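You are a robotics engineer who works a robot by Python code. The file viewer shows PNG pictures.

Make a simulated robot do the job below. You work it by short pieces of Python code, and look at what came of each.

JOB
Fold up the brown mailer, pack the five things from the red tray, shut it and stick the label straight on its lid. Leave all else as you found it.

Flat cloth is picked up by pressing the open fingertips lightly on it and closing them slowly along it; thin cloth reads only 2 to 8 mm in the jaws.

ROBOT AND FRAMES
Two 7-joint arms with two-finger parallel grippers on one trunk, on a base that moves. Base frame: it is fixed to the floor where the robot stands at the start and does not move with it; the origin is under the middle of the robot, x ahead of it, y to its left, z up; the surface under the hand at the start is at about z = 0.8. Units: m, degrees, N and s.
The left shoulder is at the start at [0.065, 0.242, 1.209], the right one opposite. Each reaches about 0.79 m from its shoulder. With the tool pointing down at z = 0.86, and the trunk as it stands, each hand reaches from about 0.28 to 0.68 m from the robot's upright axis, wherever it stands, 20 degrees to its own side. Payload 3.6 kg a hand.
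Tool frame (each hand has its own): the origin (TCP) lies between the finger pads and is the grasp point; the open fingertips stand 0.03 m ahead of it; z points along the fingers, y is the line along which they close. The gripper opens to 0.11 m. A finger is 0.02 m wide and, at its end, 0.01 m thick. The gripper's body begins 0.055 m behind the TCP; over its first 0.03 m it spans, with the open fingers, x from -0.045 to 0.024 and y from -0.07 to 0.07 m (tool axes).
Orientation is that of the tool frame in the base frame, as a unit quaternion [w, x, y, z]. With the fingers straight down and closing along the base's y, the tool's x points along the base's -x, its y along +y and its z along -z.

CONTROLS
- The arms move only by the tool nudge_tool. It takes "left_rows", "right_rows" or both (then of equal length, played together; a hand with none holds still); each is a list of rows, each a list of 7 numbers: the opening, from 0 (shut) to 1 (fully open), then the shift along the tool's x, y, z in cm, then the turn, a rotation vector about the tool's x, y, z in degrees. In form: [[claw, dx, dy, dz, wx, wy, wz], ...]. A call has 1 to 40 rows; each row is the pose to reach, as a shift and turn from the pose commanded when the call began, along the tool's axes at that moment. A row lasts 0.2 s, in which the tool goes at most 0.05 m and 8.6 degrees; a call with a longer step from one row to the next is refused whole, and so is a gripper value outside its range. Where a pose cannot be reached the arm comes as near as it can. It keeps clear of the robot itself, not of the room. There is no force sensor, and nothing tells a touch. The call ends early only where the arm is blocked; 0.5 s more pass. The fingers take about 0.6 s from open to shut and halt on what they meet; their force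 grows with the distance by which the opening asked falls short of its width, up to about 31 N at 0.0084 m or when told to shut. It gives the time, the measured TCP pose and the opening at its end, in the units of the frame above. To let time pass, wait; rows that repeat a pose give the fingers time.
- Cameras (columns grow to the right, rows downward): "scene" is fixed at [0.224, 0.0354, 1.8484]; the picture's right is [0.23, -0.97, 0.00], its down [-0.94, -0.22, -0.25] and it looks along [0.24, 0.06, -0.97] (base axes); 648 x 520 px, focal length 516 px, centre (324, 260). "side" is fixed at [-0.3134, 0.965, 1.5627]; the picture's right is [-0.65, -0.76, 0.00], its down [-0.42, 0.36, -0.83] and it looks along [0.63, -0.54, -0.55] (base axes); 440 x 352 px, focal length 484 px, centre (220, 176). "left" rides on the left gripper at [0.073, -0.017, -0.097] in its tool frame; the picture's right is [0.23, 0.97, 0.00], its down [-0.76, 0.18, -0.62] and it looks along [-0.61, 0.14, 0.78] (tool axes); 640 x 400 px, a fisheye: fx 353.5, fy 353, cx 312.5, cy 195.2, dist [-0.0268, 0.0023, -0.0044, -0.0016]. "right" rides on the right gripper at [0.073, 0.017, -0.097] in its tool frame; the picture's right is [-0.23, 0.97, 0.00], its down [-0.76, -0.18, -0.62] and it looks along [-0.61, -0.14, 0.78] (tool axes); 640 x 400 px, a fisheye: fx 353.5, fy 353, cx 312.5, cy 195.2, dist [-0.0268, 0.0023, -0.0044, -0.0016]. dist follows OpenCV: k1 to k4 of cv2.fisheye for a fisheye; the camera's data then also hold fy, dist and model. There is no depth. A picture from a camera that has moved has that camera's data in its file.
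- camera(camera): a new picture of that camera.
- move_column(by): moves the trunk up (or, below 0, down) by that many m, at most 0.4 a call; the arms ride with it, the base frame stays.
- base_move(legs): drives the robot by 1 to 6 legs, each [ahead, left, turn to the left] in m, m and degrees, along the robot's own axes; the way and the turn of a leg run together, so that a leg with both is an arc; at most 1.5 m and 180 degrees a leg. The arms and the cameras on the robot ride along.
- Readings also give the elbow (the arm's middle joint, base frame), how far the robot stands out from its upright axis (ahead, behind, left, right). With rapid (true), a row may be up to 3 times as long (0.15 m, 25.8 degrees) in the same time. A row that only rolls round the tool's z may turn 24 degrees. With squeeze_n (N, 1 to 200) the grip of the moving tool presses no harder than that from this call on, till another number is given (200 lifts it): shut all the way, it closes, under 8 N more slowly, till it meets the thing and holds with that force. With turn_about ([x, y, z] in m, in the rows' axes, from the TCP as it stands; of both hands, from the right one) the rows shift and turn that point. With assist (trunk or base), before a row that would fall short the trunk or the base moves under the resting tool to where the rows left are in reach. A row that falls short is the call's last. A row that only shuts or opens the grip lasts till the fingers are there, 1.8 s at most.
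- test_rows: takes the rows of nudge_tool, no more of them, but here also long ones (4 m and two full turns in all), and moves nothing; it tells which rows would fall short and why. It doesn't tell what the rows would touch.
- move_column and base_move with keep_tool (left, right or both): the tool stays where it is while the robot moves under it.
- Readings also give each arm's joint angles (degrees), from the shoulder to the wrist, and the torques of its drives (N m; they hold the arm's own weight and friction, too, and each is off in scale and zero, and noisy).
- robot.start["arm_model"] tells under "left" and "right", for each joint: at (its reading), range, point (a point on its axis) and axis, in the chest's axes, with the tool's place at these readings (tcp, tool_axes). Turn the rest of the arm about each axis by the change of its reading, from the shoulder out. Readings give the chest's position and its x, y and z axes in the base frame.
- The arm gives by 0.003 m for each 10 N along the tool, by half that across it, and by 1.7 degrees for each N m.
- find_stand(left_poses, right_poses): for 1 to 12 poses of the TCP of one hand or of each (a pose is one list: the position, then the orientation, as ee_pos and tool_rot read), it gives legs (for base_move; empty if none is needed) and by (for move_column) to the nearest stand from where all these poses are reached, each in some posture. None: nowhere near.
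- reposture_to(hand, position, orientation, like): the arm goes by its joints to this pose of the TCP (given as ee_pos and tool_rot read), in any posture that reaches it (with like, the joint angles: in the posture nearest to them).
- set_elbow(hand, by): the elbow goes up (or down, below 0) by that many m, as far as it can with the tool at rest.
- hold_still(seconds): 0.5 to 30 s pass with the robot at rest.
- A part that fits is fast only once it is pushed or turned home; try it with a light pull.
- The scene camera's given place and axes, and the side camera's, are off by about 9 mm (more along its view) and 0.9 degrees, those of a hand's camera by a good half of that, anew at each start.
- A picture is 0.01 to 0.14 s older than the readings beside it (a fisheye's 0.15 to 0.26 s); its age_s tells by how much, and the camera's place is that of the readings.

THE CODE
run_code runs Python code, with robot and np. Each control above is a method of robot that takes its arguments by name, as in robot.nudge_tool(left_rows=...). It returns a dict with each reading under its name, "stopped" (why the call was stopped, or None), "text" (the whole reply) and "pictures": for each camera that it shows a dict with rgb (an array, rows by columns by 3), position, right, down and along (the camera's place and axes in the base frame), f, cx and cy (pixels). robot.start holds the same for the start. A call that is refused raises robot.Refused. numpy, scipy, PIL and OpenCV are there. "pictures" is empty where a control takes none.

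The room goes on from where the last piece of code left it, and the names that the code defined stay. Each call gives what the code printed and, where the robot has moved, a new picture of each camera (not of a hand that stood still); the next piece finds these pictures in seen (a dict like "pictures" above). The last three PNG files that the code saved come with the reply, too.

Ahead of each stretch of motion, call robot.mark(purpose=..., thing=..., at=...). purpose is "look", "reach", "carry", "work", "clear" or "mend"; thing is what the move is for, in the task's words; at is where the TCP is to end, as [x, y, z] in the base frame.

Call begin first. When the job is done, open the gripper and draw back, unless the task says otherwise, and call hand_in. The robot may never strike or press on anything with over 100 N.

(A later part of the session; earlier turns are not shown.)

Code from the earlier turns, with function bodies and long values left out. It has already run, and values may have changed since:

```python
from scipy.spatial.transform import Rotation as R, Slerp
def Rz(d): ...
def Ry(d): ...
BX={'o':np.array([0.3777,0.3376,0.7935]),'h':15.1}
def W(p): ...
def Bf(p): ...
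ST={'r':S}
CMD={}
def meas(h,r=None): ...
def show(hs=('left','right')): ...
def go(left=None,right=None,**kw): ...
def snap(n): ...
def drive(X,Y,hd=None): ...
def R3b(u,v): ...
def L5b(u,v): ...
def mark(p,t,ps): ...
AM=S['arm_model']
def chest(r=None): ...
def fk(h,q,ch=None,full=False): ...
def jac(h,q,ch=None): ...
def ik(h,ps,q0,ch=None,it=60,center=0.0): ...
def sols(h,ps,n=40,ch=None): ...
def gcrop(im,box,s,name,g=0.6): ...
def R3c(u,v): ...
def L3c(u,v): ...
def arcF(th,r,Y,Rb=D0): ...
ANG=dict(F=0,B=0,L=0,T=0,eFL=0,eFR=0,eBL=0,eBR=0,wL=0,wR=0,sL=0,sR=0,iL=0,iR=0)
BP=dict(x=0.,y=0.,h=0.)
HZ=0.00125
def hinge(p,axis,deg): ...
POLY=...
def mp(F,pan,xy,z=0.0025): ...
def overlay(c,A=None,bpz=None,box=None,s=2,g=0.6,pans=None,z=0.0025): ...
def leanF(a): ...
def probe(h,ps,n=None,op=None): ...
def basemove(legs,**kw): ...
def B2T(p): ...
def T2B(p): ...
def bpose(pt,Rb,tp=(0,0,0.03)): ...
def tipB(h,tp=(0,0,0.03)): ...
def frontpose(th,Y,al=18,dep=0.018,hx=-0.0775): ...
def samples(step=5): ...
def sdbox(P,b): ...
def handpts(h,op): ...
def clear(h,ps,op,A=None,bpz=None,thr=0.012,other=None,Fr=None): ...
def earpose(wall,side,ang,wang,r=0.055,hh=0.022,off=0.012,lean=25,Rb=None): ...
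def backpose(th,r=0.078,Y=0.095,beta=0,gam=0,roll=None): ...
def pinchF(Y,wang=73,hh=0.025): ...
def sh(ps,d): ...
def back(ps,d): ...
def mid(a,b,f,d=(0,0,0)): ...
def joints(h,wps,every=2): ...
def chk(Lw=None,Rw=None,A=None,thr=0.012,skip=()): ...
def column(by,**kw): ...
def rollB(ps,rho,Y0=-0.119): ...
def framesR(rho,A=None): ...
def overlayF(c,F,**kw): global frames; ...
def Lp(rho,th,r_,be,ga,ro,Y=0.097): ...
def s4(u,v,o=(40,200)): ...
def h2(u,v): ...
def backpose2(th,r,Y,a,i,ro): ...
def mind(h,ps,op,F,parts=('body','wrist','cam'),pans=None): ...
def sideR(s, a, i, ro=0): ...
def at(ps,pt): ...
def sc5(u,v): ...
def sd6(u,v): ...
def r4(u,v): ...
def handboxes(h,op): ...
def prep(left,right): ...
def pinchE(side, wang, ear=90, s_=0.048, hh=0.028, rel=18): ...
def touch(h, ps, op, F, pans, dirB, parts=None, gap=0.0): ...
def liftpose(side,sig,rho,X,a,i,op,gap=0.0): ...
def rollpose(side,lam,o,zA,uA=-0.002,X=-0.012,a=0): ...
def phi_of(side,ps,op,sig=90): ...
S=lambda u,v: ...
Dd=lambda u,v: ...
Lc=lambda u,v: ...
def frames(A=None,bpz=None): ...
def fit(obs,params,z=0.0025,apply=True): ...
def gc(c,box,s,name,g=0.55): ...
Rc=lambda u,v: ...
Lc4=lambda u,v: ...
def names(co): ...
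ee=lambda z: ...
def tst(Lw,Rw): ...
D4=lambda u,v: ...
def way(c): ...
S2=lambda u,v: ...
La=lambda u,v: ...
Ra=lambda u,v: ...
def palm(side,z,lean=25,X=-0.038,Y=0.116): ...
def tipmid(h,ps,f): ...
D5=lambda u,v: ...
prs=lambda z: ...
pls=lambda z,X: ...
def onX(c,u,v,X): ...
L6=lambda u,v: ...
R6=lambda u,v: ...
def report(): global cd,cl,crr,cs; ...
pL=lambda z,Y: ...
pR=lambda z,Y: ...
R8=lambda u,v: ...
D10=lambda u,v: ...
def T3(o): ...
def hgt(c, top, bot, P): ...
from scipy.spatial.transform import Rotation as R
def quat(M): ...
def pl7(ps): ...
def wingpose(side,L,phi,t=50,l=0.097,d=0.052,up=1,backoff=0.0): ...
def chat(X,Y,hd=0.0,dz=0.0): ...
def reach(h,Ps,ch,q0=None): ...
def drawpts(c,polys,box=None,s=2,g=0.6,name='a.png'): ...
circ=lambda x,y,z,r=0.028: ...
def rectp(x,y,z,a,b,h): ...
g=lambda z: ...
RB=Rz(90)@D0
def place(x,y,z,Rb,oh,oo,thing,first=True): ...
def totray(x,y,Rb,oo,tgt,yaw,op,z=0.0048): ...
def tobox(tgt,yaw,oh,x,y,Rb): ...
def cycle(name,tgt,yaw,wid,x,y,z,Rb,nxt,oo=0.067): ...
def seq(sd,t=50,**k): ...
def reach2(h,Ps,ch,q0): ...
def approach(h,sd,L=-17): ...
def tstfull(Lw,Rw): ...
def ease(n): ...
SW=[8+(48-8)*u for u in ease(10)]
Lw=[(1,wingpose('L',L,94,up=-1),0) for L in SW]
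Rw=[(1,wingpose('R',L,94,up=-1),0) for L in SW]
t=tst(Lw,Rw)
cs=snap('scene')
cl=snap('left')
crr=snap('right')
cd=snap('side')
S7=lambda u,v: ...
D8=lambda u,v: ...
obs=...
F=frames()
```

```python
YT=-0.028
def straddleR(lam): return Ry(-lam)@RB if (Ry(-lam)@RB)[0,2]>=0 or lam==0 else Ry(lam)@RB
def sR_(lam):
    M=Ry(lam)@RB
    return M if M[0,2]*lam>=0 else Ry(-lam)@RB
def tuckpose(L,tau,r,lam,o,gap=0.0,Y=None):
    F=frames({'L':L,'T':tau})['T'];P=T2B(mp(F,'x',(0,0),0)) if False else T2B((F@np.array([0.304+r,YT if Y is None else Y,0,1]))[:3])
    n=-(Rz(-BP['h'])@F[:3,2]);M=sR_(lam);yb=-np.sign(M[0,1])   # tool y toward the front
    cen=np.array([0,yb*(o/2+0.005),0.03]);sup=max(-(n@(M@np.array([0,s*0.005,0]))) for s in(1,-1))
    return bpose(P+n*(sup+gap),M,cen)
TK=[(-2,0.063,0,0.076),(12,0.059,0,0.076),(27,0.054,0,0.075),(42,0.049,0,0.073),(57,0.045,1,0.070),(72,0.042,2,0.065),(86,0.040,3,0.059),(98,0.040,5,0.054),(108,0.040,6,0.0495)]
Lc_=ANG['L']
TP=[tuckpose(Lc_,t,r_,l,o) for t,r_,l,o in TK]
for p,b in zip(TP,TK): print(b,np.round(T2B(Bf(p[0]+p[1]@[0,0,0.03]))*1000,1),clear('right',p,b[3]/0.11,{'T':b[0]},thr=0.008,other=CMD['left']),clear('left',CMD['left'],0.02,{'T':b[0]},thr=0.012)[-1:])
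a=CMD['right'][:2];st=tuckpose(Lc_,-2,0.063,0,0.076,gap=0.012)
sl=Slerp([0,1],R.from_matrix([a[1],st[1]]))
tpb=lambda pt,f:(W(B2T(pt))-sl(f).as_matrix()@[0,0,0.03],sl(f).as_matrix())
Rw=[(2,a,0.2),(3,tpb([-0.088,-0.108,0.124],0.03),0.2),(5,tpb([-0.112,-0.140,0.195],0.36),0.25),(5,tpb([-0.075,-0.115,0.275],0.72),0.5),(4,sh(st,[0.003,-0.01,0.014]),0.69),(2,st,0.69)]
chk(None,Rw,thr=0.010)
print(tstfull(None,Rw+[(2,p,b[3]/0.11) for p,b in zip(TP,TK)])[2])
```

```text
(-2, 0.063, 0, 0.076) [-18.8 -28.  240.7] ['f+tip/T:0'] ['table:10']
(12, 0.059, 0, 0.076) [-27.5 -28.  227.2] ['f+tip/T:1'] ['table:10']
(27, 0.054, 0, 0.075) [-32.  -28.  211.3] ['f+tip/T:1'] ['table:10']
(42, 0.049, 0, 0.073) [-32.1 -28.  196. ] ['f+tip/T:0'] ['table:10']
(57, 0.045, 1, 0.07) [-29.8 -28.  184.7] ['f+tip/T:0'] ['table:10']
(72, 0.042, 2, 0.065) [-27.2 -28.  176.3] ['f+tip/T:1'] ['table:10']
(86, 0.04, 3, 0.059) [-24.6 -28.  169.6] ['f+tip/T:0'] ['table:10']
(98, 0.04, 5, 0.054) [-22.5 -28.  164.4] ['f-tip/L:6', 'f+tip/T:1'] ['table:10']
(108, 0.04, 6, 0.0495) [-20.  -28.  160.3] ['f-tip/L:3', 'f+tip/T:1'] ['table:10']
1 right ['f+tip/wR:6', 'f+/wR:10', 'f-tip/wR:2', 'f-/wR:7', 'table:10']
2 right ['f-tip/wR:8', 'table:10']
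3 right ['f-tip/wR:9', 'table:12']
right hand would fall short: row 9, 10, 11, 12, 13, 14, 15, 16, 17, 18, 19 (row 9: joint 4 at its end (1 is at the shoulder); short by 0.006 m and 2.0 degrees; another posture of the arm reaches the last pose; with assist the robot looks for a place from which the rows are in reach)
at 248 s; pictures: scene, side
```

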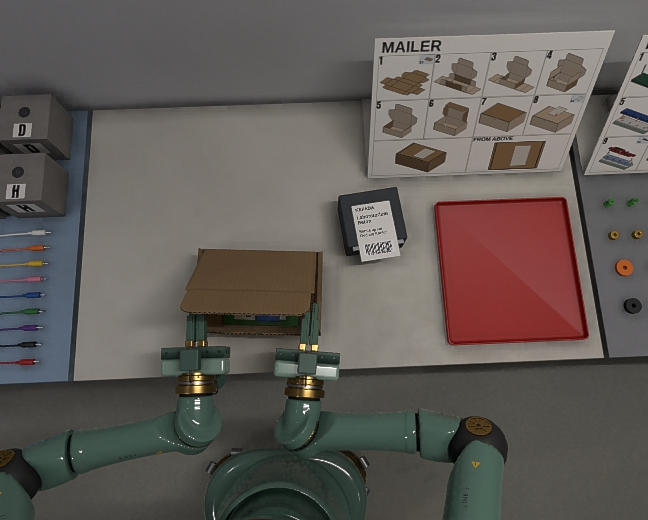

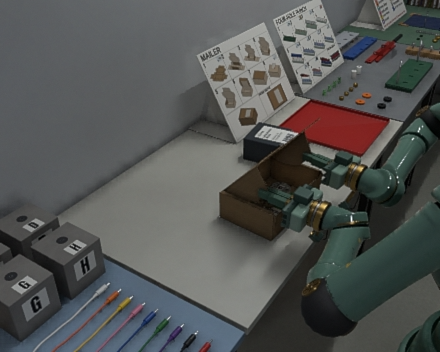

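```python
import inspect
print(BP,ANG)
show()
print(len(Rw))
for r in Rw: print(r[0],np.round(r[1][0],3),r[2])
```

```text
{'x': np.float64(-0.03384058280858486), 'y': np.float64(-0.1268258983114848), 'h': np.float64(-3.0564933780108414), 'z': 0, 'p': 0, 'r': 0} {'F': np.float64(88.560641365083), 'B': np.float64(92.13413036478225), 'L': np.float64(40.02740411107833), 'T': np.float64(-2.3938199110045995), 'eFL': 90, 'eFR': 90, 'eBL': 90, 'eBR': 90, 'wL': 94, 'wR': 94, 'sL': 90, 'sR': 90, 'iL': 180, 'iR': 180}
left tip(box mm) [-58.7 -21.2 119.8] meas-cmd [ 2.9 -1.1  3.6] rot [ 0.  -0.7  0.1] open 0.0015 q [45.4, 32.0, -86.1, 110.7, -25.0, -96.7, 129.2] tq [8.55, -0.11, 3.77, 4.76, -0.51, -0.29, -0.01] elbow [-0.345  0.255  0.168]
right tip(box mm) [ -71.9 -226.8  117.6] meas-cmd [ 1.2 -1.3  1.5] rot [ 0.1 -0.1  0.1] open 0.0019 q [50.9, 26.9, -94.1, 109.6, -11.5, -116.1, 139.3] tq [11.15, -2.97, 5.38, 3.3, -1.15, -0.69, -0.2] elbow [-0.321 -0.483  0.172]
6
2 [0.335 0.091 0.915] 0.2
3 [0.284 0.072 0.924] 0.2
5 [0.273 0.027 1.009] 0.25
5 [0.318 0.063 1.101] 0.5
4 [0.379 0.163 1.092] 0.69
2 [0.373 0.172 1.078] 0.69
at 248 s; pictures: none, as the robot has not moved
```

```python
print(TK)
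def tipb(ps): return np.round(T2B(Bf(ps[0]+ps[1][:,2]*0.03))*1000)
def axb(ps): return np.round((Rz(-BP['h']-BX['h'])@ps[1]).T,2).tolist()
for r in Rw: print(r[0],tipb(r[1]),axb(r[1]),r[2])
for p in TP: print(tipb(p),axb(p))
print(tipb(CMD['right']),axb(CMD['right']))
print(tipb(CMD['left']),axb(CMD['left']))
print(AM['right']['range'])
print(ST['r']['text'])
```

```text
[(-2, 0.063, 0, 0.076), (12, 0.059, 0, 0.076), (27, 0.054, 0, 0.075), (42, 0.049, 0, 0.073), (57, 0.045, 1, 0.07), (72, 0.042, 2, 0.065), (86, 0.04, 3, 0.059), (98, 0.04, 5, 0.054), (108, 0.04, 6, 0.0495)]
2 [ -34. -101.  116.] [[0.04, 0.04, -1.0], [0.05, 1.0, 0.05], [1.0, -0.06, 0.03]] 0.2
3 [ -88. -108.  124.] [[-0.0, 0.01, -1.0], [0.02, 1.0, 0.01], [1.0, -0.02, -0.0]] 0.2
5 [-112. -140.  195.] [[-0.3, -0.45, -0.84], [-0.45, 0.84, -0.29], [0.84, 0.29, -0.46]] 0.25
5 [ -75. -115.  275.] [[-0.27, -0.88, -0.39], [-0.88, 0.39, -0.27], [0.39, 0.27, -0.88]] 0.5
4 [ -6. -38. 262.] [[-0.0, -1.0, 0.0], [-1.0, 0.0, 0.0], [0.0, 0.0, -1.0]] 0.69
2 [-10. -28. 248.] [[-0.0, -1.0, 0.0], [-1.0, 0.0, 0.0], [0.0, 0.0, -1.0]] 0.69
[-19. -28. 241.] [[-0.0, -1.0, 0.0], [-1.0, 0.0, 0.0], [0.0, 0.0, -1.0]]
[-27. -28. 227.] [[-0.0, -1.0, 0.0], [-1.0, 0.0, 0.0], [0.0, 0.0, -1.0]]
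[-32. -28. 211.] [[-0.0, -1.0, 0.0], [-1.0, 0.0, 0.0], [0.0, 0.0, -1.0]]
[-32. -28. 196.] [[-0.0, -1.0, 0.0], [-1.0, 0.0, 0.0], [0.0, 0.0, -1.0]]
[-30. -28. 185.] [[-0.0, -1.0, -0.0], [-1.0, 0.0, -0.02], [0.02, -0.0, -1.0]]
[-27. -28. 176.] [[-0.0, -1.0, -0.0], [-1.0, 0.0, -0.03], [0.03, 0.0, -1.0]]
[-25. -28. 170.] [[-0.0, -1.0, -0.0], [-1.0, 0.0, -0.05], [0.05, -0.0, -1.0]]
[-23. -28. 164.] [[-0.0, -1.0, -0.0], [-1.0, 0.0, -0.09], [0.09, -0.0, -1.0]]
[-20. -28. 160.] [[-0.0, -1.0, -0.0], [-0.99, 0.0, -0.1], [0.1, 0.0, -0.99]]
[ -34. -101.  116.] [[0.04, 0.04, -1.0], [0.05, 1.0, 0.05], [1.0, -0.06, 0.03]]
[-33. 105. 116.] [[0.04, -0.04, -1.0], [-0.05, 1.0, -0.05], [1.0, 0.05, 0.03]]
[[-66.0, 170.0], [-23.0, 147.0], [-147.0, 147.0], [2.0, 144.0], [-164.0, 164.0], [-164.0, 164.0], [-172.0, 172.0]]
time: 248.2
left_ee_pos: [0.2962, 0.289, 0.9184]
left_tool_rot: [0.719, -0.106, 0.683, 0.078]
left_opening: 0.0015
left_joint angles: [45.4, 32.0, -86.1, 110.7, -25.0, -96.7, 129.2]
left_joint torques: [8.55, -0.11, 3.77, 4.76, -0.51, -0.29, -0.01]
left_elbow: [-0.0228, 0.4887, 0.9678]
right_ee_pos: [0.3363, 0.0902, 0.9166]
right_tool_rot: [0.716, -0.037, 0.694, 0.073]
right_opening: 0.0019
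right_joint angles: [50.9, 26.9, -94.1, 109.6, -11.5, -116.1, 139.3]
right_joint torques: [11.15, -2.97, 5.38, 3.3, -1.15, -0.69, -0.2]
right_elbow: [0.1919, -0.2179, 0.9725]
left joints allow a turn about the tool's z of: [360.0, -90.0]
right joints allow a turn about the tool's z of: [80.0, -360.0]
trunk travel left (down, up): [-0.304, 0.459]
robot x, y, heading: [-0.1591, 0.0574, 15.2]
stands out: [0.529, 0.306, 0.443, 0.415]
chest position: [-0.1073, 0.0692, 1.1896]
chest axes: [[0.9552, 0.2583, -0.1443], [-0.261, 0.9653, 0.0], [0.1393, 0.0376, 0.9895]]
at 248 s; pictures: none, as the robot has not moved
```

```python
from PIL import Image
cs={n:snap(n) for n in ['scene','side','right','left']}
Image.fromarray(cs['scene']['rgb']).resize((1296,1040),Image.LANCZOS).save('a.png')
Image.fromarray(cs['side']['rgb']).resize((1320,1056),Image.LANCZOS).save('b.png')
Image.fromarray(np.vstack([cs['left']['rgb'],cs['right']['rgb']])).save('c.png')
```

```text
at 248 s; pictures: a.png, b.png, c.png
```

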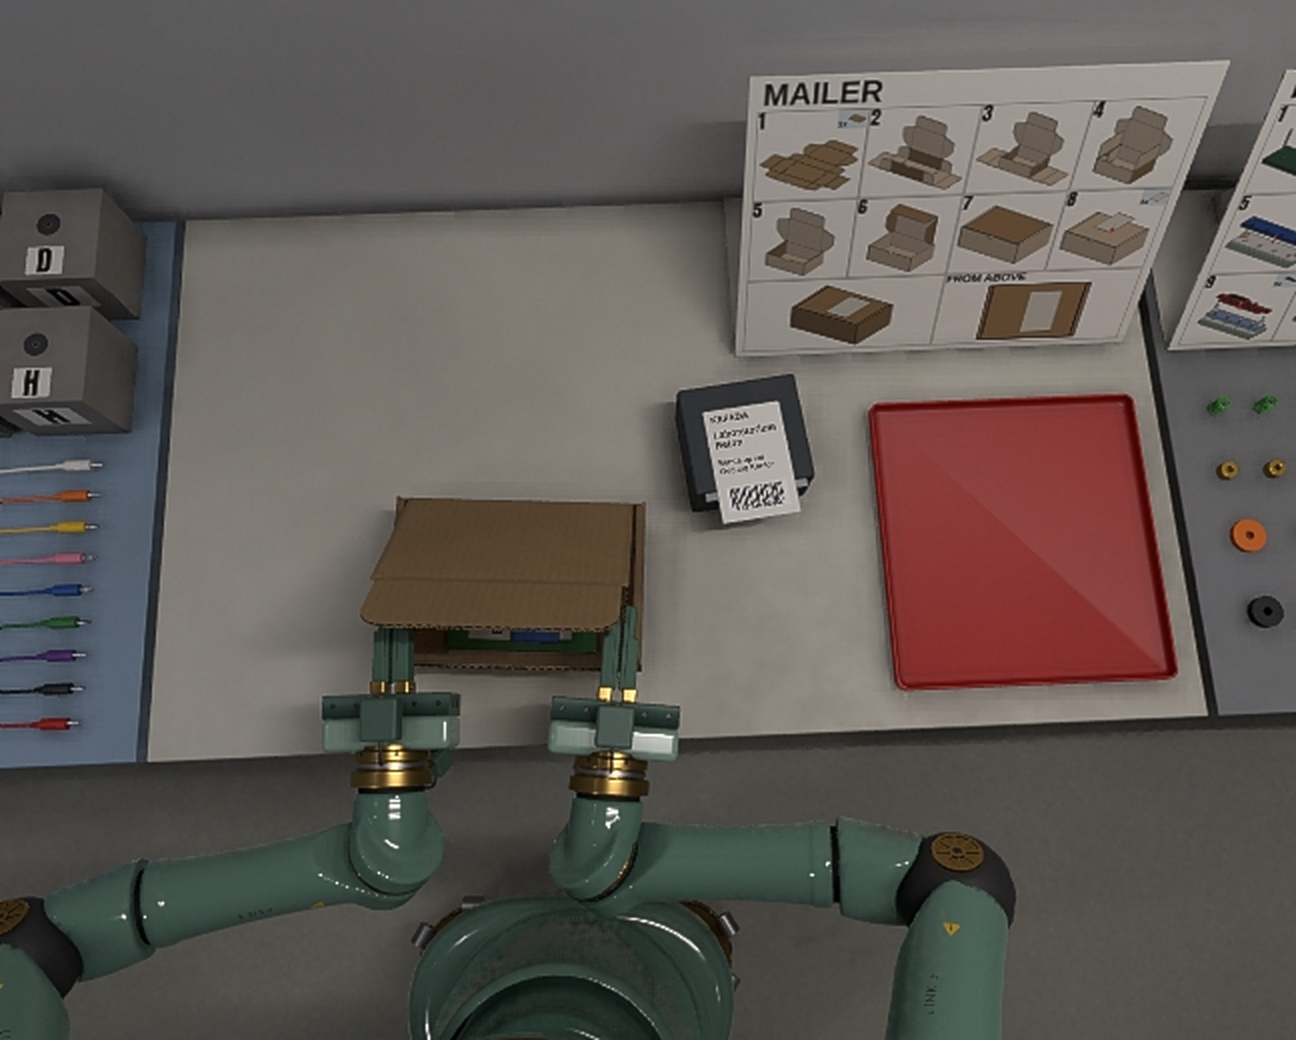

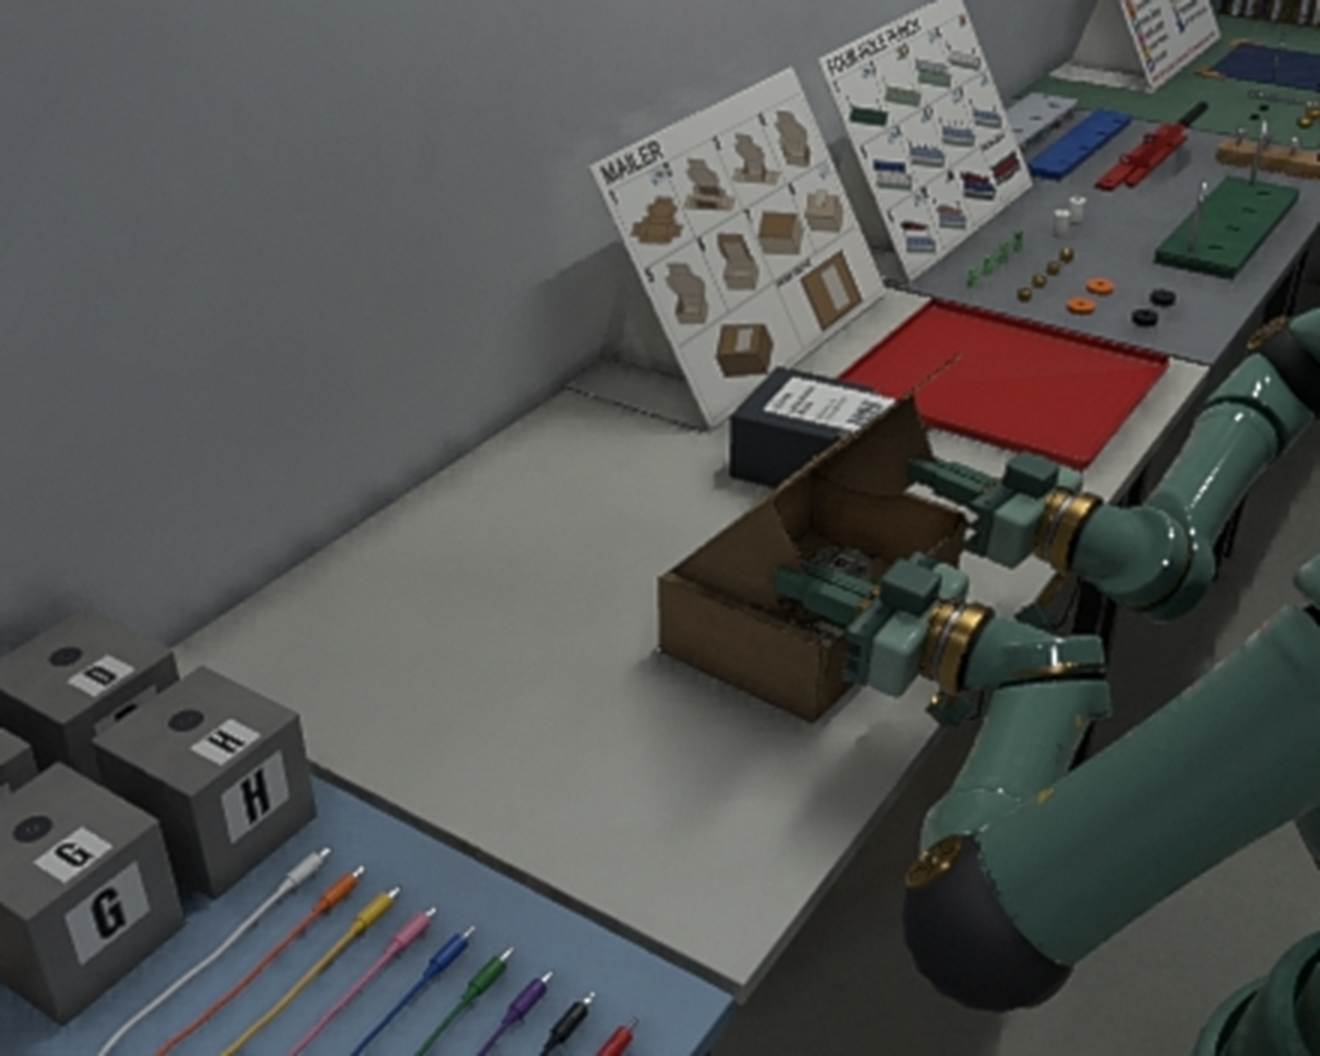

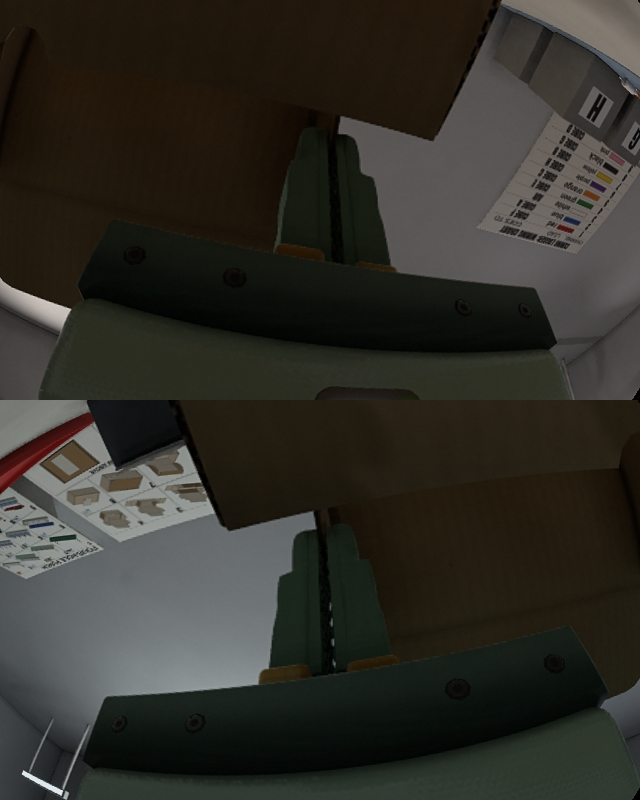

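```python
q0=np.array(ST['r']['right_joint angles'])
P,M,pts,_=fk('right',q0,None,True)
for p in pts: print(np.round(T2B(Bf(p))*1000))
print(np.round(M.T@(pts[5]-P),3))
SH=pts[1];WR=M.T@(pts[5]-P)
def dist(ps): return np.linalg.norm(ps[0]+ps[1]@WR-SH)
print([round(dist(r[1]),3) for r in Rw],[round(dist(p),3) for p in TP],dist(CMD['right']))
q=q0.copy();q[3]=142;P,M,pts,_=fk('right',q,None,True);print(dist((P,M)))
```

```text
[-472. -201.  387.]
[-469. -269.  387.]
[-410. -308.  326.]
[-267. -373.  171.]
[-249. -285.  137.]
[-253.  -91.  110.]
[-198.  -94.  112.]
[-0.   -0.   -0.19]
[np.float64(0.395), np.float64(0.349), np.float64(0.205), np.float64(0.332), np.float64(0.526), np.float64(0.525)] [np.float64(0.515), np.float64(0.506), np.float64(0.501), np.float64(0.499), np.float64(0.497), np.float64(0.496), np.float64(0.495), np.float64(0.49), np.float64(0.489)] 0.39520347146934265
0.25147166412703764
at 248 s; pictures: none, as the robot has not moved
```

```python
Ma=Rz(-BP['h']-BX['h'])@Rw[1][1][1]
sl=Slerp([0,1],R.from_matrix([Ma,RB]))
def wp(pt,f): return bpose(np.array(pt)/1e3,sl(f).as_matrix())
Rw2=[Rw[0],Rw[1],(3,wp((-85,-160,150),0.13),0.25),(5,wp((-25,-190,205),0.45),0.35),(5,wp((0,-140,268),0.8),0.55),(4,Rw[4][1],0.69),Rw[5]]
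T,n=prep(None,Rw2)
for i,o in enumerate(reach2('right',[(t[0],t[1]) for t in T['right']],None,q0)): print(i+1,tipb(T['right'][i]),o)
chk(None,Rw2,thr=0.015)
print(tstfull(None,Rw2+[(2,p,b[3]/0.11) for p,b in zip(TP,TK)]))
```

```text
1 [ -34. -101.  116.] (0, 0, [13, 15, -50, 109, -53, -70, 100], [-0.47, -0.43, 0.08])
2 [ -34. -101.  116.] (0, 0, [10, 11, -45, 109, -57, -64, 97], [-0.49, -0.41, 0.08])
3 [ -47. -101.  117.] (0, 0, [7, 12, -45, 111, -58, -64, 95], [-0.5, -0.41, 0.08])
4 [ -71. -102.  120.] (0, 0, [4, 13, -46, 116, -58, -65, 93], [-0.52, -0.42, 0.08])
5 [ -86. -107.  124.] (0, 0, [1, 15, -47, 120, -57, -64, 90], [-0.53, -0.43, 0.08])
6 [ -89. -121.  129.] (0, 0, [0, 17, -44, 125, -51, -62, 83], [-0.54, -0.44, 0.08])
7 [ -89. -141.  138.] (0, 0, [-1, 22, -40, 131, -40, -61, 73], [-0.54, -0.47, 0.09])
8 [ -86. -157.  148.] (0, 0, [-1, 26, -36, 136, -26, -62, 63], [-0.54, -0.49, 0.1])
9 [ -78. -166.  158.] (0, 0, [3, 30, -33, 140, -11, -66, 55], [-0.52, -0.51, 0.11])
10 [ -66. -173.  168.] (0, 0, [9, 35, -30, 141, 7, -72, 49], [-0.49, -0.54, 0.12])
11 [ -51. -180.  179.] (0, 0, [17, 40, -30, 141, 25, -78, 47], [-0.45, -0.56, 0.15])
12 [ -38. -186.  189.] (0, 0, [30, 48, -34, 139, 40, -82, 47], [-0.41, -0.59, 0.19])
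13 [ -28. -189.  201.] (0, 0, [46, 55, -44, 136, 54, -81, 47], [-0.38, -0.62, 0.25])
14 [ -22. -189.  213.] (0, 0, [61, 58, -53, 132, 67, -82, 43], [-0.36, -0.62, 0.29])
15 [ -17. -184.  227.] (0, 0, [74, 57, -61, 127, 80, -84, 38], [-0.34, -0.62, 0.32])
16 [ -12. -176.  241.] (0, 0, [84, 54, -67, 121, 92, -89, 33], [-0.31, -0.61, 0.35])
17 [  -8. -165.  254.] (0, 0, [92, 49, -71, 115, 103, -94, 29], [-0.29, -0.59, 0.37])
18 [  -3. -152.  264.] (0, 0, [98, 44, -75, 107, 112, -100, 25], [-0.27, -0.57, 0.39])
19 [   0. -136.  268.] (0, 0, [101, 38, -78, 100, 119, -105, 22], [-0.25, -0.54, 0.41])
20 [   1. -113.  267.] (0, 0, [104, 30, -81, 92, 126, -110, 19], [-0.23, -0.5, 0.42])
21 [ -1. -82. 266.] (0, 0, [106, 22, -84, 82, 132, -115, 17], [-0.22, -0.46, 0.43])
22 [ -4. -54. 265.] (0, 0, [107, 14, -85, 74, 137, -120, 16], [-0.21, -0.42, 0.44])
23 [ -6. -37. 262.] (0, 0, [107, 10, -85, 70, 138, -122, 16], [-0.21, -0.4, 0.44])
24 [ -8. -31. 255.] (0, 0, [106, 9, -85, 70, 137, -122, 16], [-0.21, -0.39, 0.43])
25 [-10. -28. 248.] (0, 0, [105, 9, -85, 70, 136, -121, 16], [-0.21, -0.39, 0.43])
1 right ['f+tip/wR:6', 'f+/wR:10', 'f-tip/wR:2', 'f-/wR:7', 'table:10']
2 right ['f+tip/wR:11', 'f+/wR:14', 'f-tip/wR:7', 'f-/wR:10', 'table:10']
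3 right ['f+tip/wR:11', 'f-tip/wR:8', 'table:13']
25 right ['f+tip/T:12']
(43, [np.int64(0), np.int64(1), np.int64(2), np.int64(3), np.int64(4), np.int64(5), np.int64(6), np.int64(8), np.int64(9), np.int64(10), np.int64(11), np.int64(12), np.int64(13), np.int64(14), np.int64(15), np.int64(16), np.int64(17), np.int64(18), np.int64(19), np.int64(20), np.int64(22), np.int64(23), np.int64(24), np.int64(25), np.int64(26), np.int64(27), np.int64(28), np.int64(29), np.int64(30), np.int64(31), np.int64(32), np.int64(33), np.int64(34), np.int64(36), np.int64(37), np.int64(38), np.int64(39), np.int64(40), np.int64(41), np.int64(42)], 'every row is in reach')
at 248 s; pictures: scene, side
```

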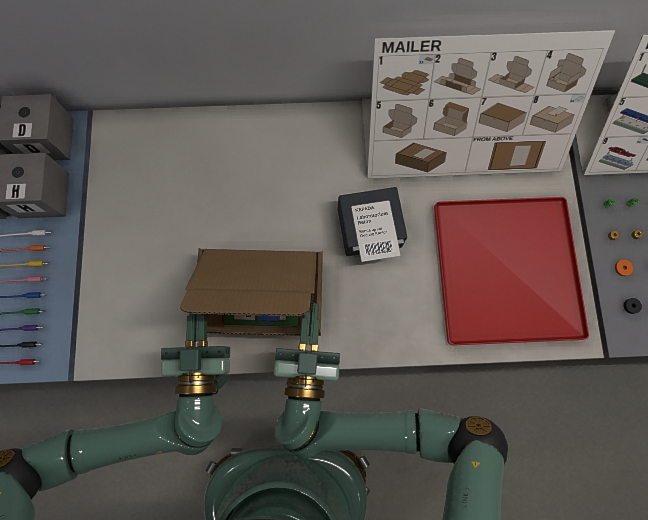

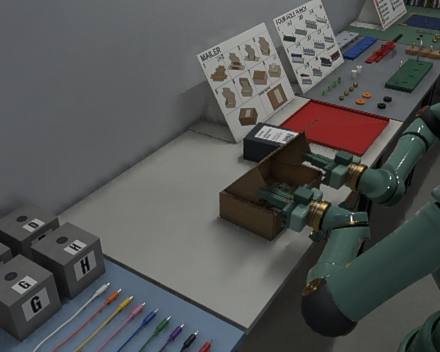

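```python
Rw2=[Rw[0],Rw[1],(3,wp((-82,-162,150),0.08),0.25),(5,wp((-15,-190,205),0.40),0.35),(5,wp((3,-140,268),0.8),0.55),(4,Rw[4][1],0.69),Rw[5]]
chk(None,Rw2,thr=0.015)
t=tstfull(None,Rw2);print(t[0],t[2])
if t[2]=='every row is in reach':
    mark('reach','mailer tuck flap',Rw[5][1])
    r=go(None,Rw2)
```

```text
1 right ['f+tip/wR:6', 'f+/wR:10', 'f-tip/wR:2', 'f-/wR:7', 'table:10']
2 right ['f+tip/wR:11', 'f+/wR:14', 'f-tip/wR:7', 'f-/wR:11', 'table:10']
3 right ['f+tip/wR:11', 'f-tip/wR:8', 'table:13']
26 right ['f+tip/T:12']
26 every row is in reach
left tip(box mm) [-59.  -21.1 119.6] meas-cmd [ 2.6 -1.   3.4] rot [ 0.  -0.7  0.2] open 0.0015 q [45.3, 32.0, -86.2, 110.5, -25.1, -96.6, 129.3] tq [9.02, 0.79, 3.79, 4.29, -0.28, -0.17, 0.01] elbow [-0.347  0.252  0.165]
right tip(box mm) [ -43.9 -153.6  250.9] meas-cmd [1.1 0.7 2.5] rot [-0.1 -0.3 -0.3] open 0.076 q [120.4, 7.5, -110.2, 70.7, 146.5, -98.8, 1.0] tq [17.66, 0.07, 5.58, -4.3, -0.2, 0.07, -0.16] elbow [-0.22  -0.383  0.496]
at 254 s; pictures: scene, right, side
```

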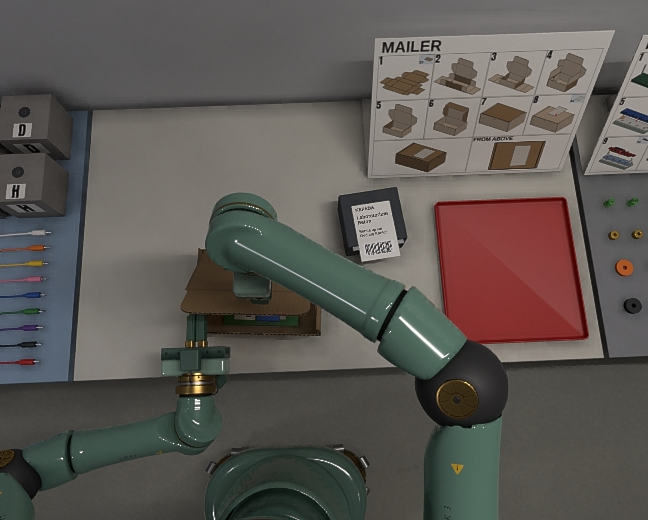

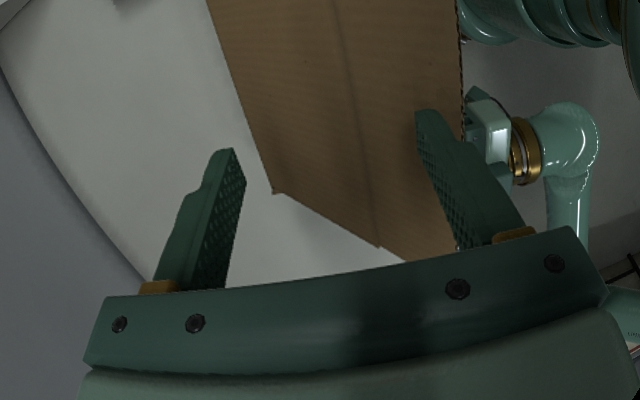

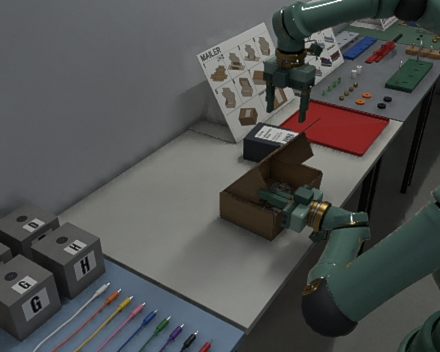

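```python
cr=snap('right');cs=snap('side')
overlay(cr,s=2).save('a.png')
overlay(cs,box=(200,60,360,260),s=6).save('b.png')
```

```text
at 254 s; pictures: a.png, b.png
```

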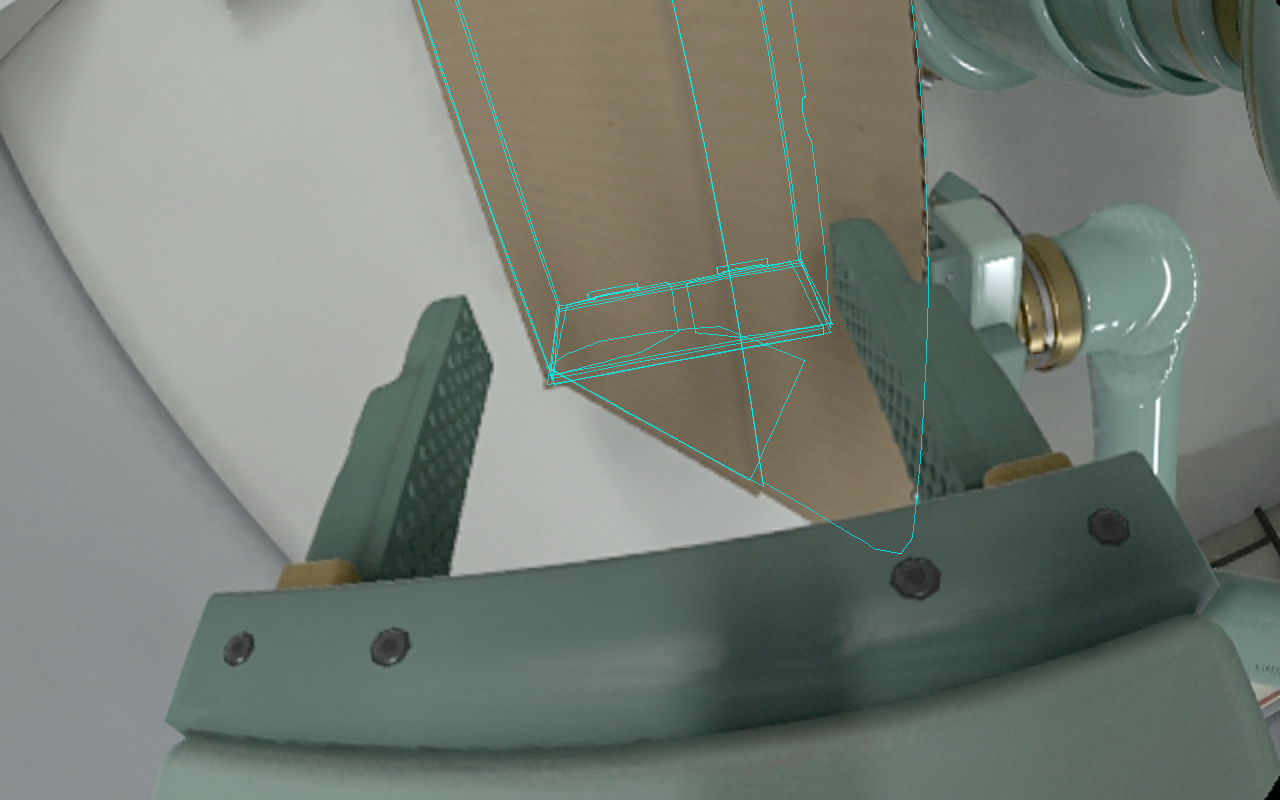

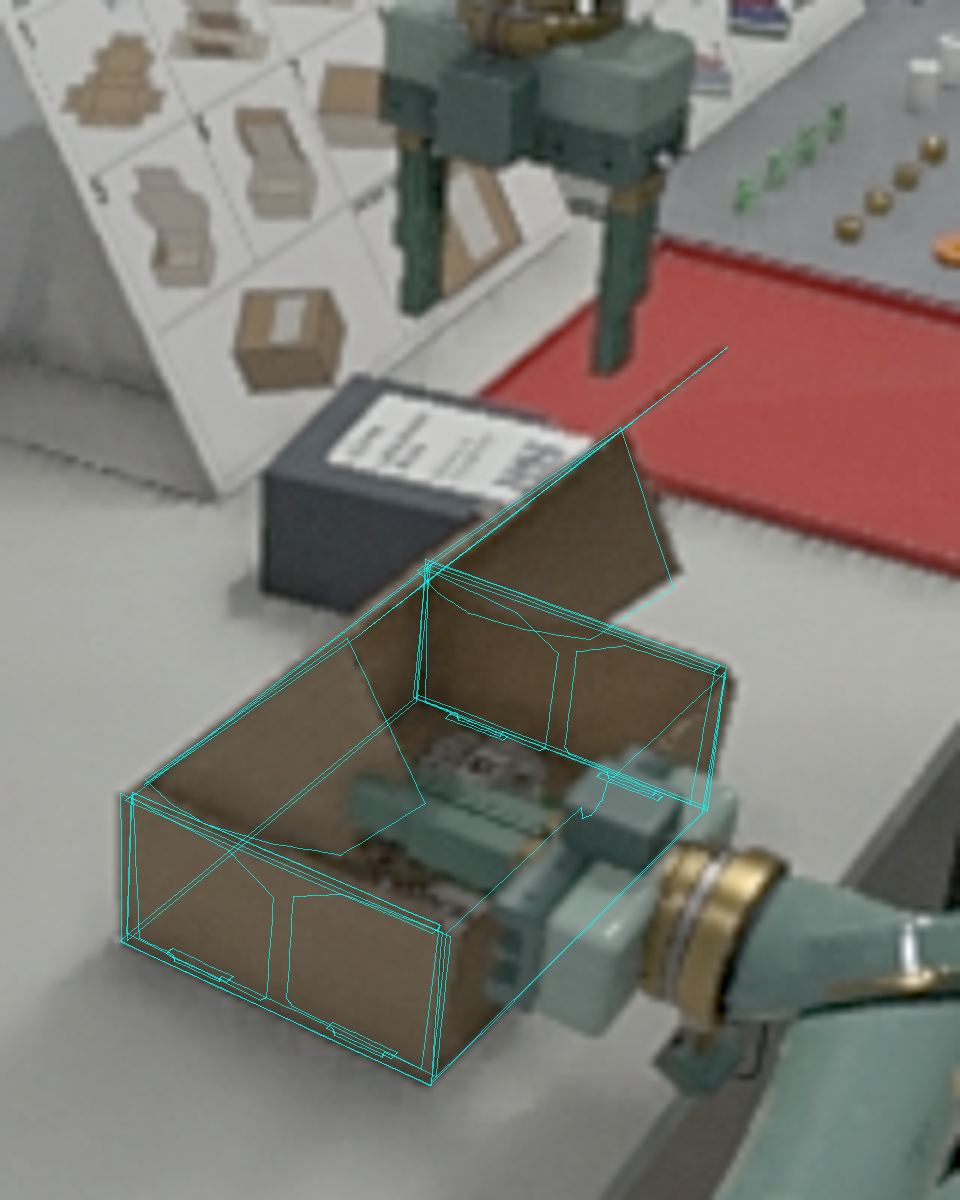

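```python
print(POLY['T']);print(POLY['wL']);print(handboxes('left',0.02))
for T_ in (86,98,104,108,112):
    print(T_,clear('left',meas('left'),0.02,{'T':T_},thr=0.012), np.round(T2B(mp(frames({'T':T_}),'T',(375,0),0))*1000))
for p,b in zip(TP,TK): print(b,clear('right',p,b[3]/0.11,{'T':b[0]},thr=0.012,other=CMD['left']))
```

```text
[(304, -103), (360, -103), (371, -97), (375, -85), (375, 85), (371, 97), (360, 103), (304, 103)]
[(156.5, 106.5), (159, 120), (168, 136), (190, 156), (219, 176), (274, 176), (298, 106.5)]
{'f+tip': ([-0.01, 0.01], [0.0011, 0.0111], [0, 0.03]), 'f+': ([-0.011, 0.011], [0.0011, 0.0181], [-0.055, 0]), 'f-tip': ([-0.01, 0.01], [-0.0111, -0.0011], [0, 0.03]), 'f-': ([-0.011, 0.011], [-0.0181, -0.0011], [-0.055, 0]), 'body': ([-0.027, 0.024], [-0.066, 0.066], [-0.125, -0.055]), 'wrist': ([-0.048, 0.048], [-0.048, 0.048], [-0.24, -0.125]), 'cam': ([0.058, 0.102], [-0.040999999999999995, 0.002999999999999999], [-0.128, -0.082]), 'conn': ([-0.05, -0.024], [-0.022, 0.022], [-0.125, -0.07])}
86 ['f+tip/wL:1', 'f+/wL:4', 'f-tip/wL:-1', 'f-/wL:3', 'table:12'] [-82.  -0. 146.]
98 ['f+/T:10', 'f-tip/T:10', 'f-/T:4', 'f+tip/wL:1', 'f+/wL:4', 'f-tip/wL:-1', 'f-/wL:3', 'table:12'] [-72.   0. 136.]
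104 ['f+tip/T:8', 'f+/T:7', 'f-tip/T:3', 'f-/T:-1', 'f+tip/wL:1', 'f+/wL:4', 'f-tip/wL:-1', 'f-/wL:3', 'table:12'] [-66.   0. 131.]
108 ['f+tip/T:7', 'f+/T:7', 'f-tip/T:-0', 'f-/T:-1', 'f+tip/wL:1', 'f+/wL:4', 'f-tip/wL:-1', 'f-/wL:3', 'table:12'] [-61.  -0. 128.]
112 ['f+tip/T:6', 'f+/T:9', 'f-tip/T:-2', 'f-/T:3', 'f+tip/wL:1', 'f+/wL:4', 'f-tip/wL:-1', 'f-/wL:3', 'table:12'] [-57.   0. 126.]
(-2, 0.063, 0, 0.076) ['f+tip/T:0']
(12, 0.059, 0, 0.076) ['f+tip/T:1']
(27, 0.054, 0, 0.075) ['f+tip/T:1']
(42, 0.049, 0, 0.073) ['f+tip/T:0']
(57, 0.045, 1, 0.07) ['f+tip/T:0']
(72, 0.042, 2, 0.065) ['f+tip/T:1']
(86, 0.04, 3, 0.059) ['f-tip/L:9', 'f+tip/T:0']
(98, 0.04, 5, 0.054) ['f-tip/L:6', 'f+tip/T:1']
(108, 0.04, 6, 0.0495) ['f-tip/L:3', 'f+tip/T:1']
at 254 s; pictures: none, as the robot has not moved
```

```python
Rf=[(2,p,b[3]/0.11) for p,b in zip(TP,TK)][:8]
mark('work','mailer tuck flap (fold it down)',Rf[-1][1])
r=go(None,Rf)
cr=snap('right');cs=snap('side');cl=snap('left')
overlay(cr,{'T':98},s=2).save('a.png')
overlay(cs,{'T':98},box=(200,60,360,260),s=6).save('b.png')
overlay(cl,{'T':98},s=2,g=0.5).save('c.png')
```

```text
left tip(box mm) [-57.6 -19.7 118.6] meas-cmd [3.9 0.4 2.4] rot [ 0.7 -0.8  0.7] open 0.0015 q [45.4, 31.8, -85.9, 110.8, -24.7, -97.4, 128.5] tq [9.88, -0.77, 4.25, 5.98, -0.98, -0.17, 0.37] elbow [-0.342  0.254  0.164]
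right tip(box mm) [ -57.  -155.3  167.4] meas-cmd [ 0.8 -1.7  3. ] rot [0.1 0.1 0.1] open 0.0548 q [115.5, 10.0, -114.1, 83.0, 129.5, -83.5, 4.9] tq [15.82, -0.82, 5.0, -4.1, -0.48, 0.22, -0.14] elbow [-0.217 -0.398  0.466]
at 258 s; pictures: scene, right, left, side, a.png, b.png, c.png
```

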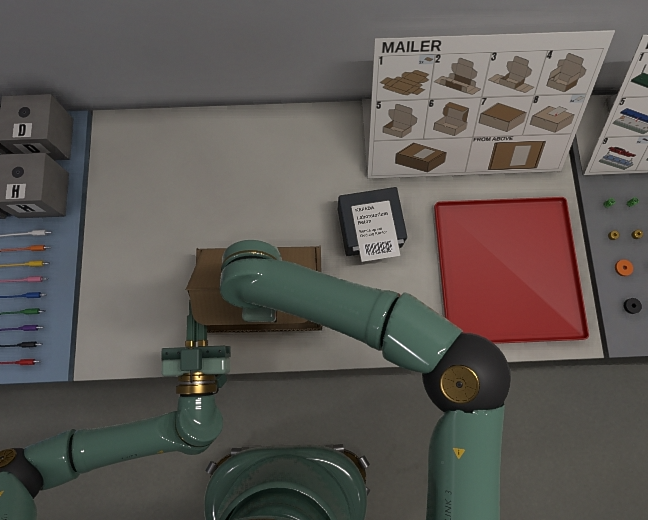

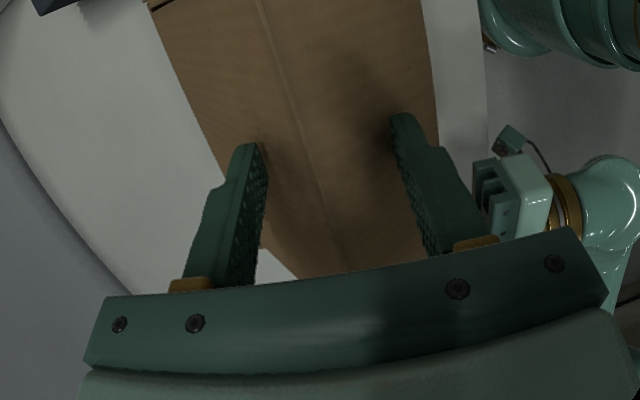

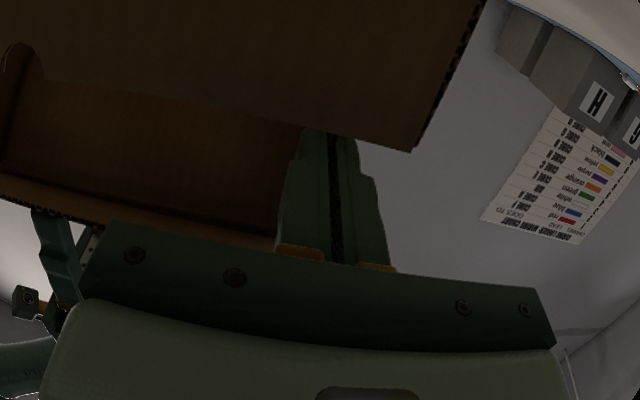

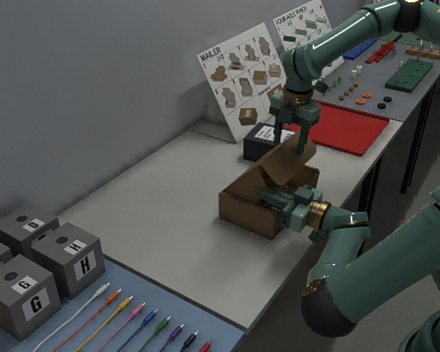

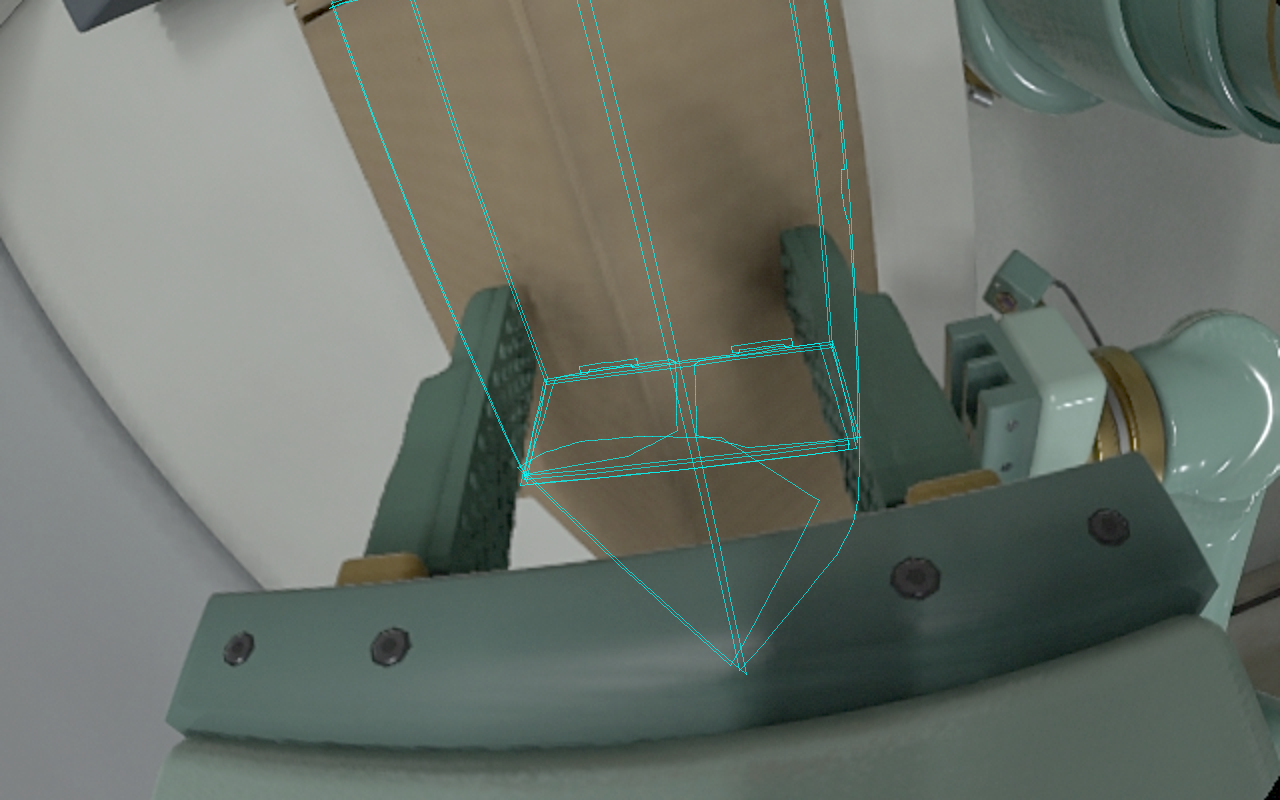

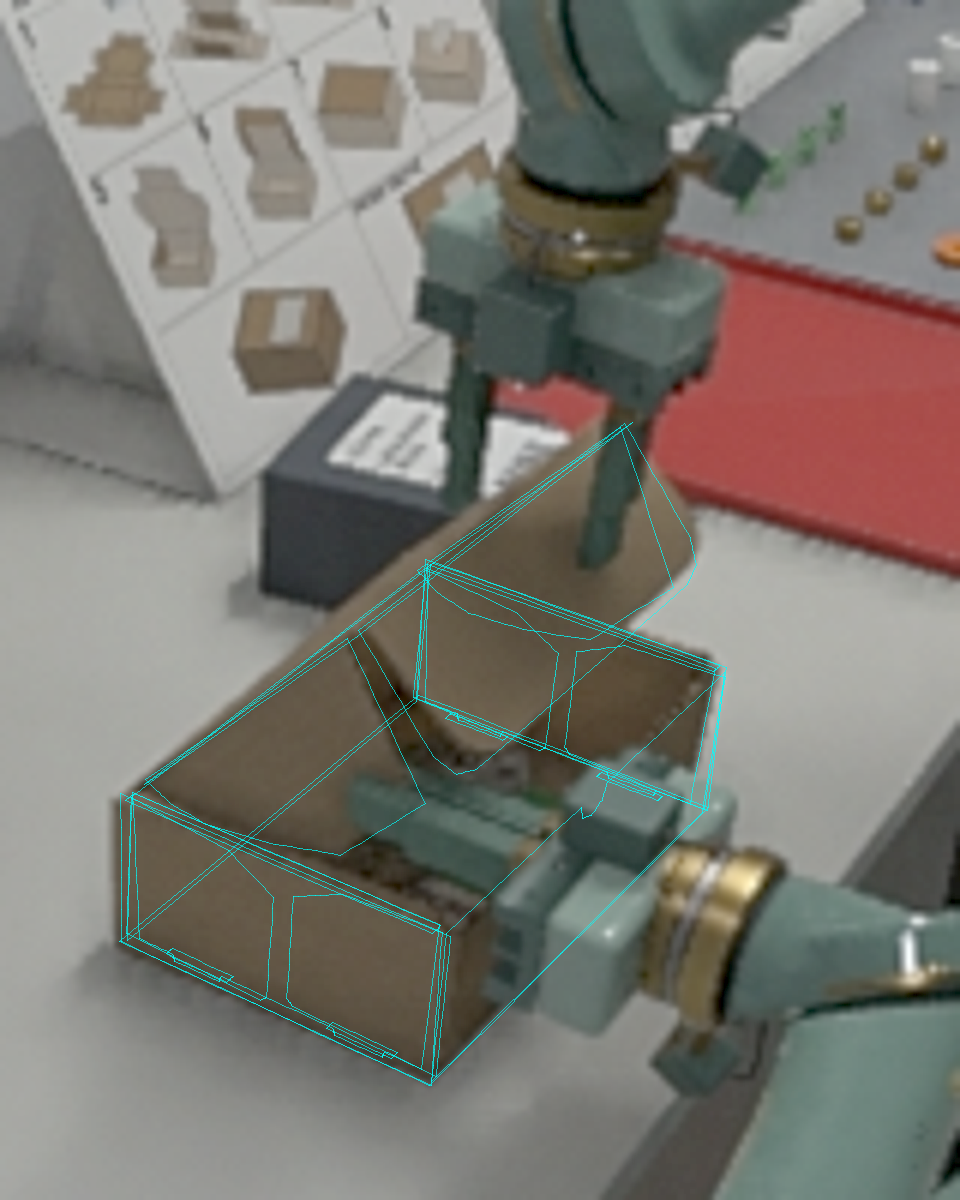

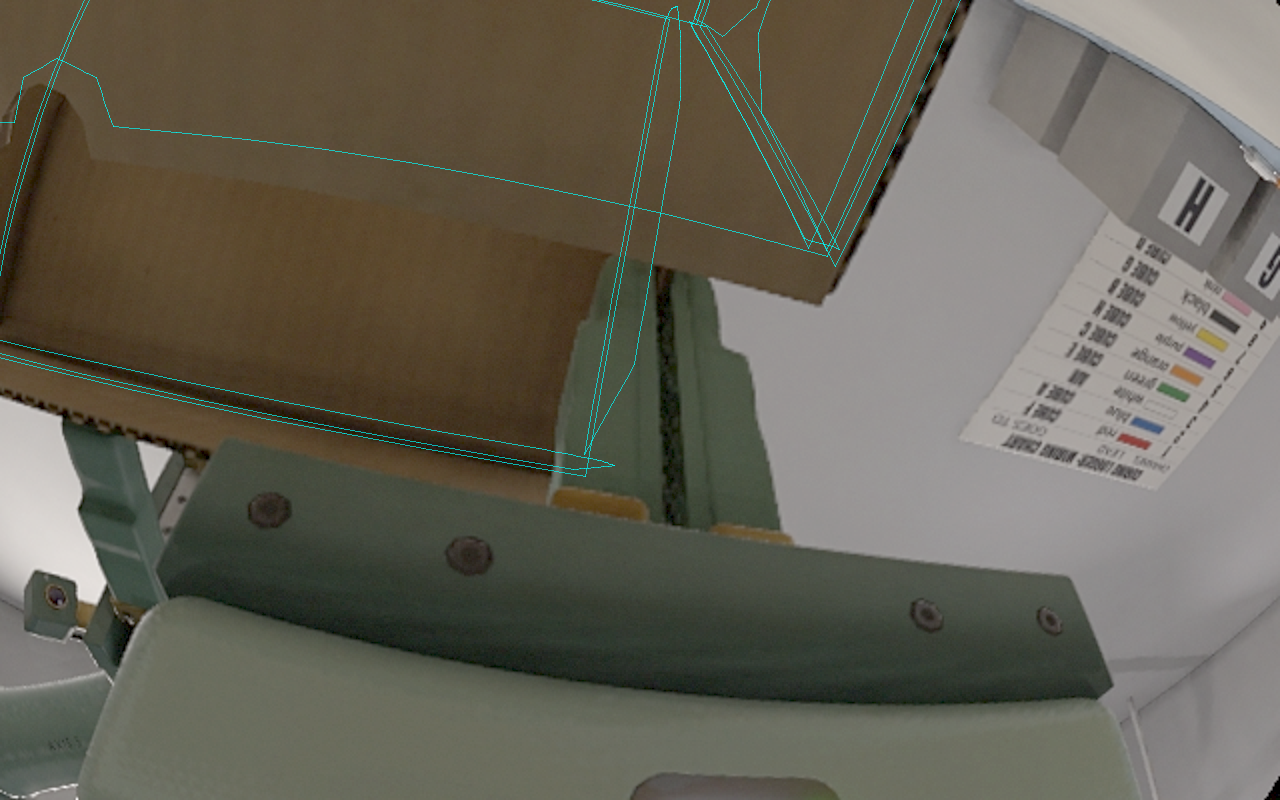

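```python
cc=snap('scene')
gc(cs,(210,120,330,250),9,'a.png',0.55)
gc(cc,(170,230,340,350),7,'b.png',0.6)
overlay(cc,{'T':98},box=(170,230,340,350),s=7).save('c.png')
```

```text
at 258 s; pictures: a.png, b.png, c.png
```

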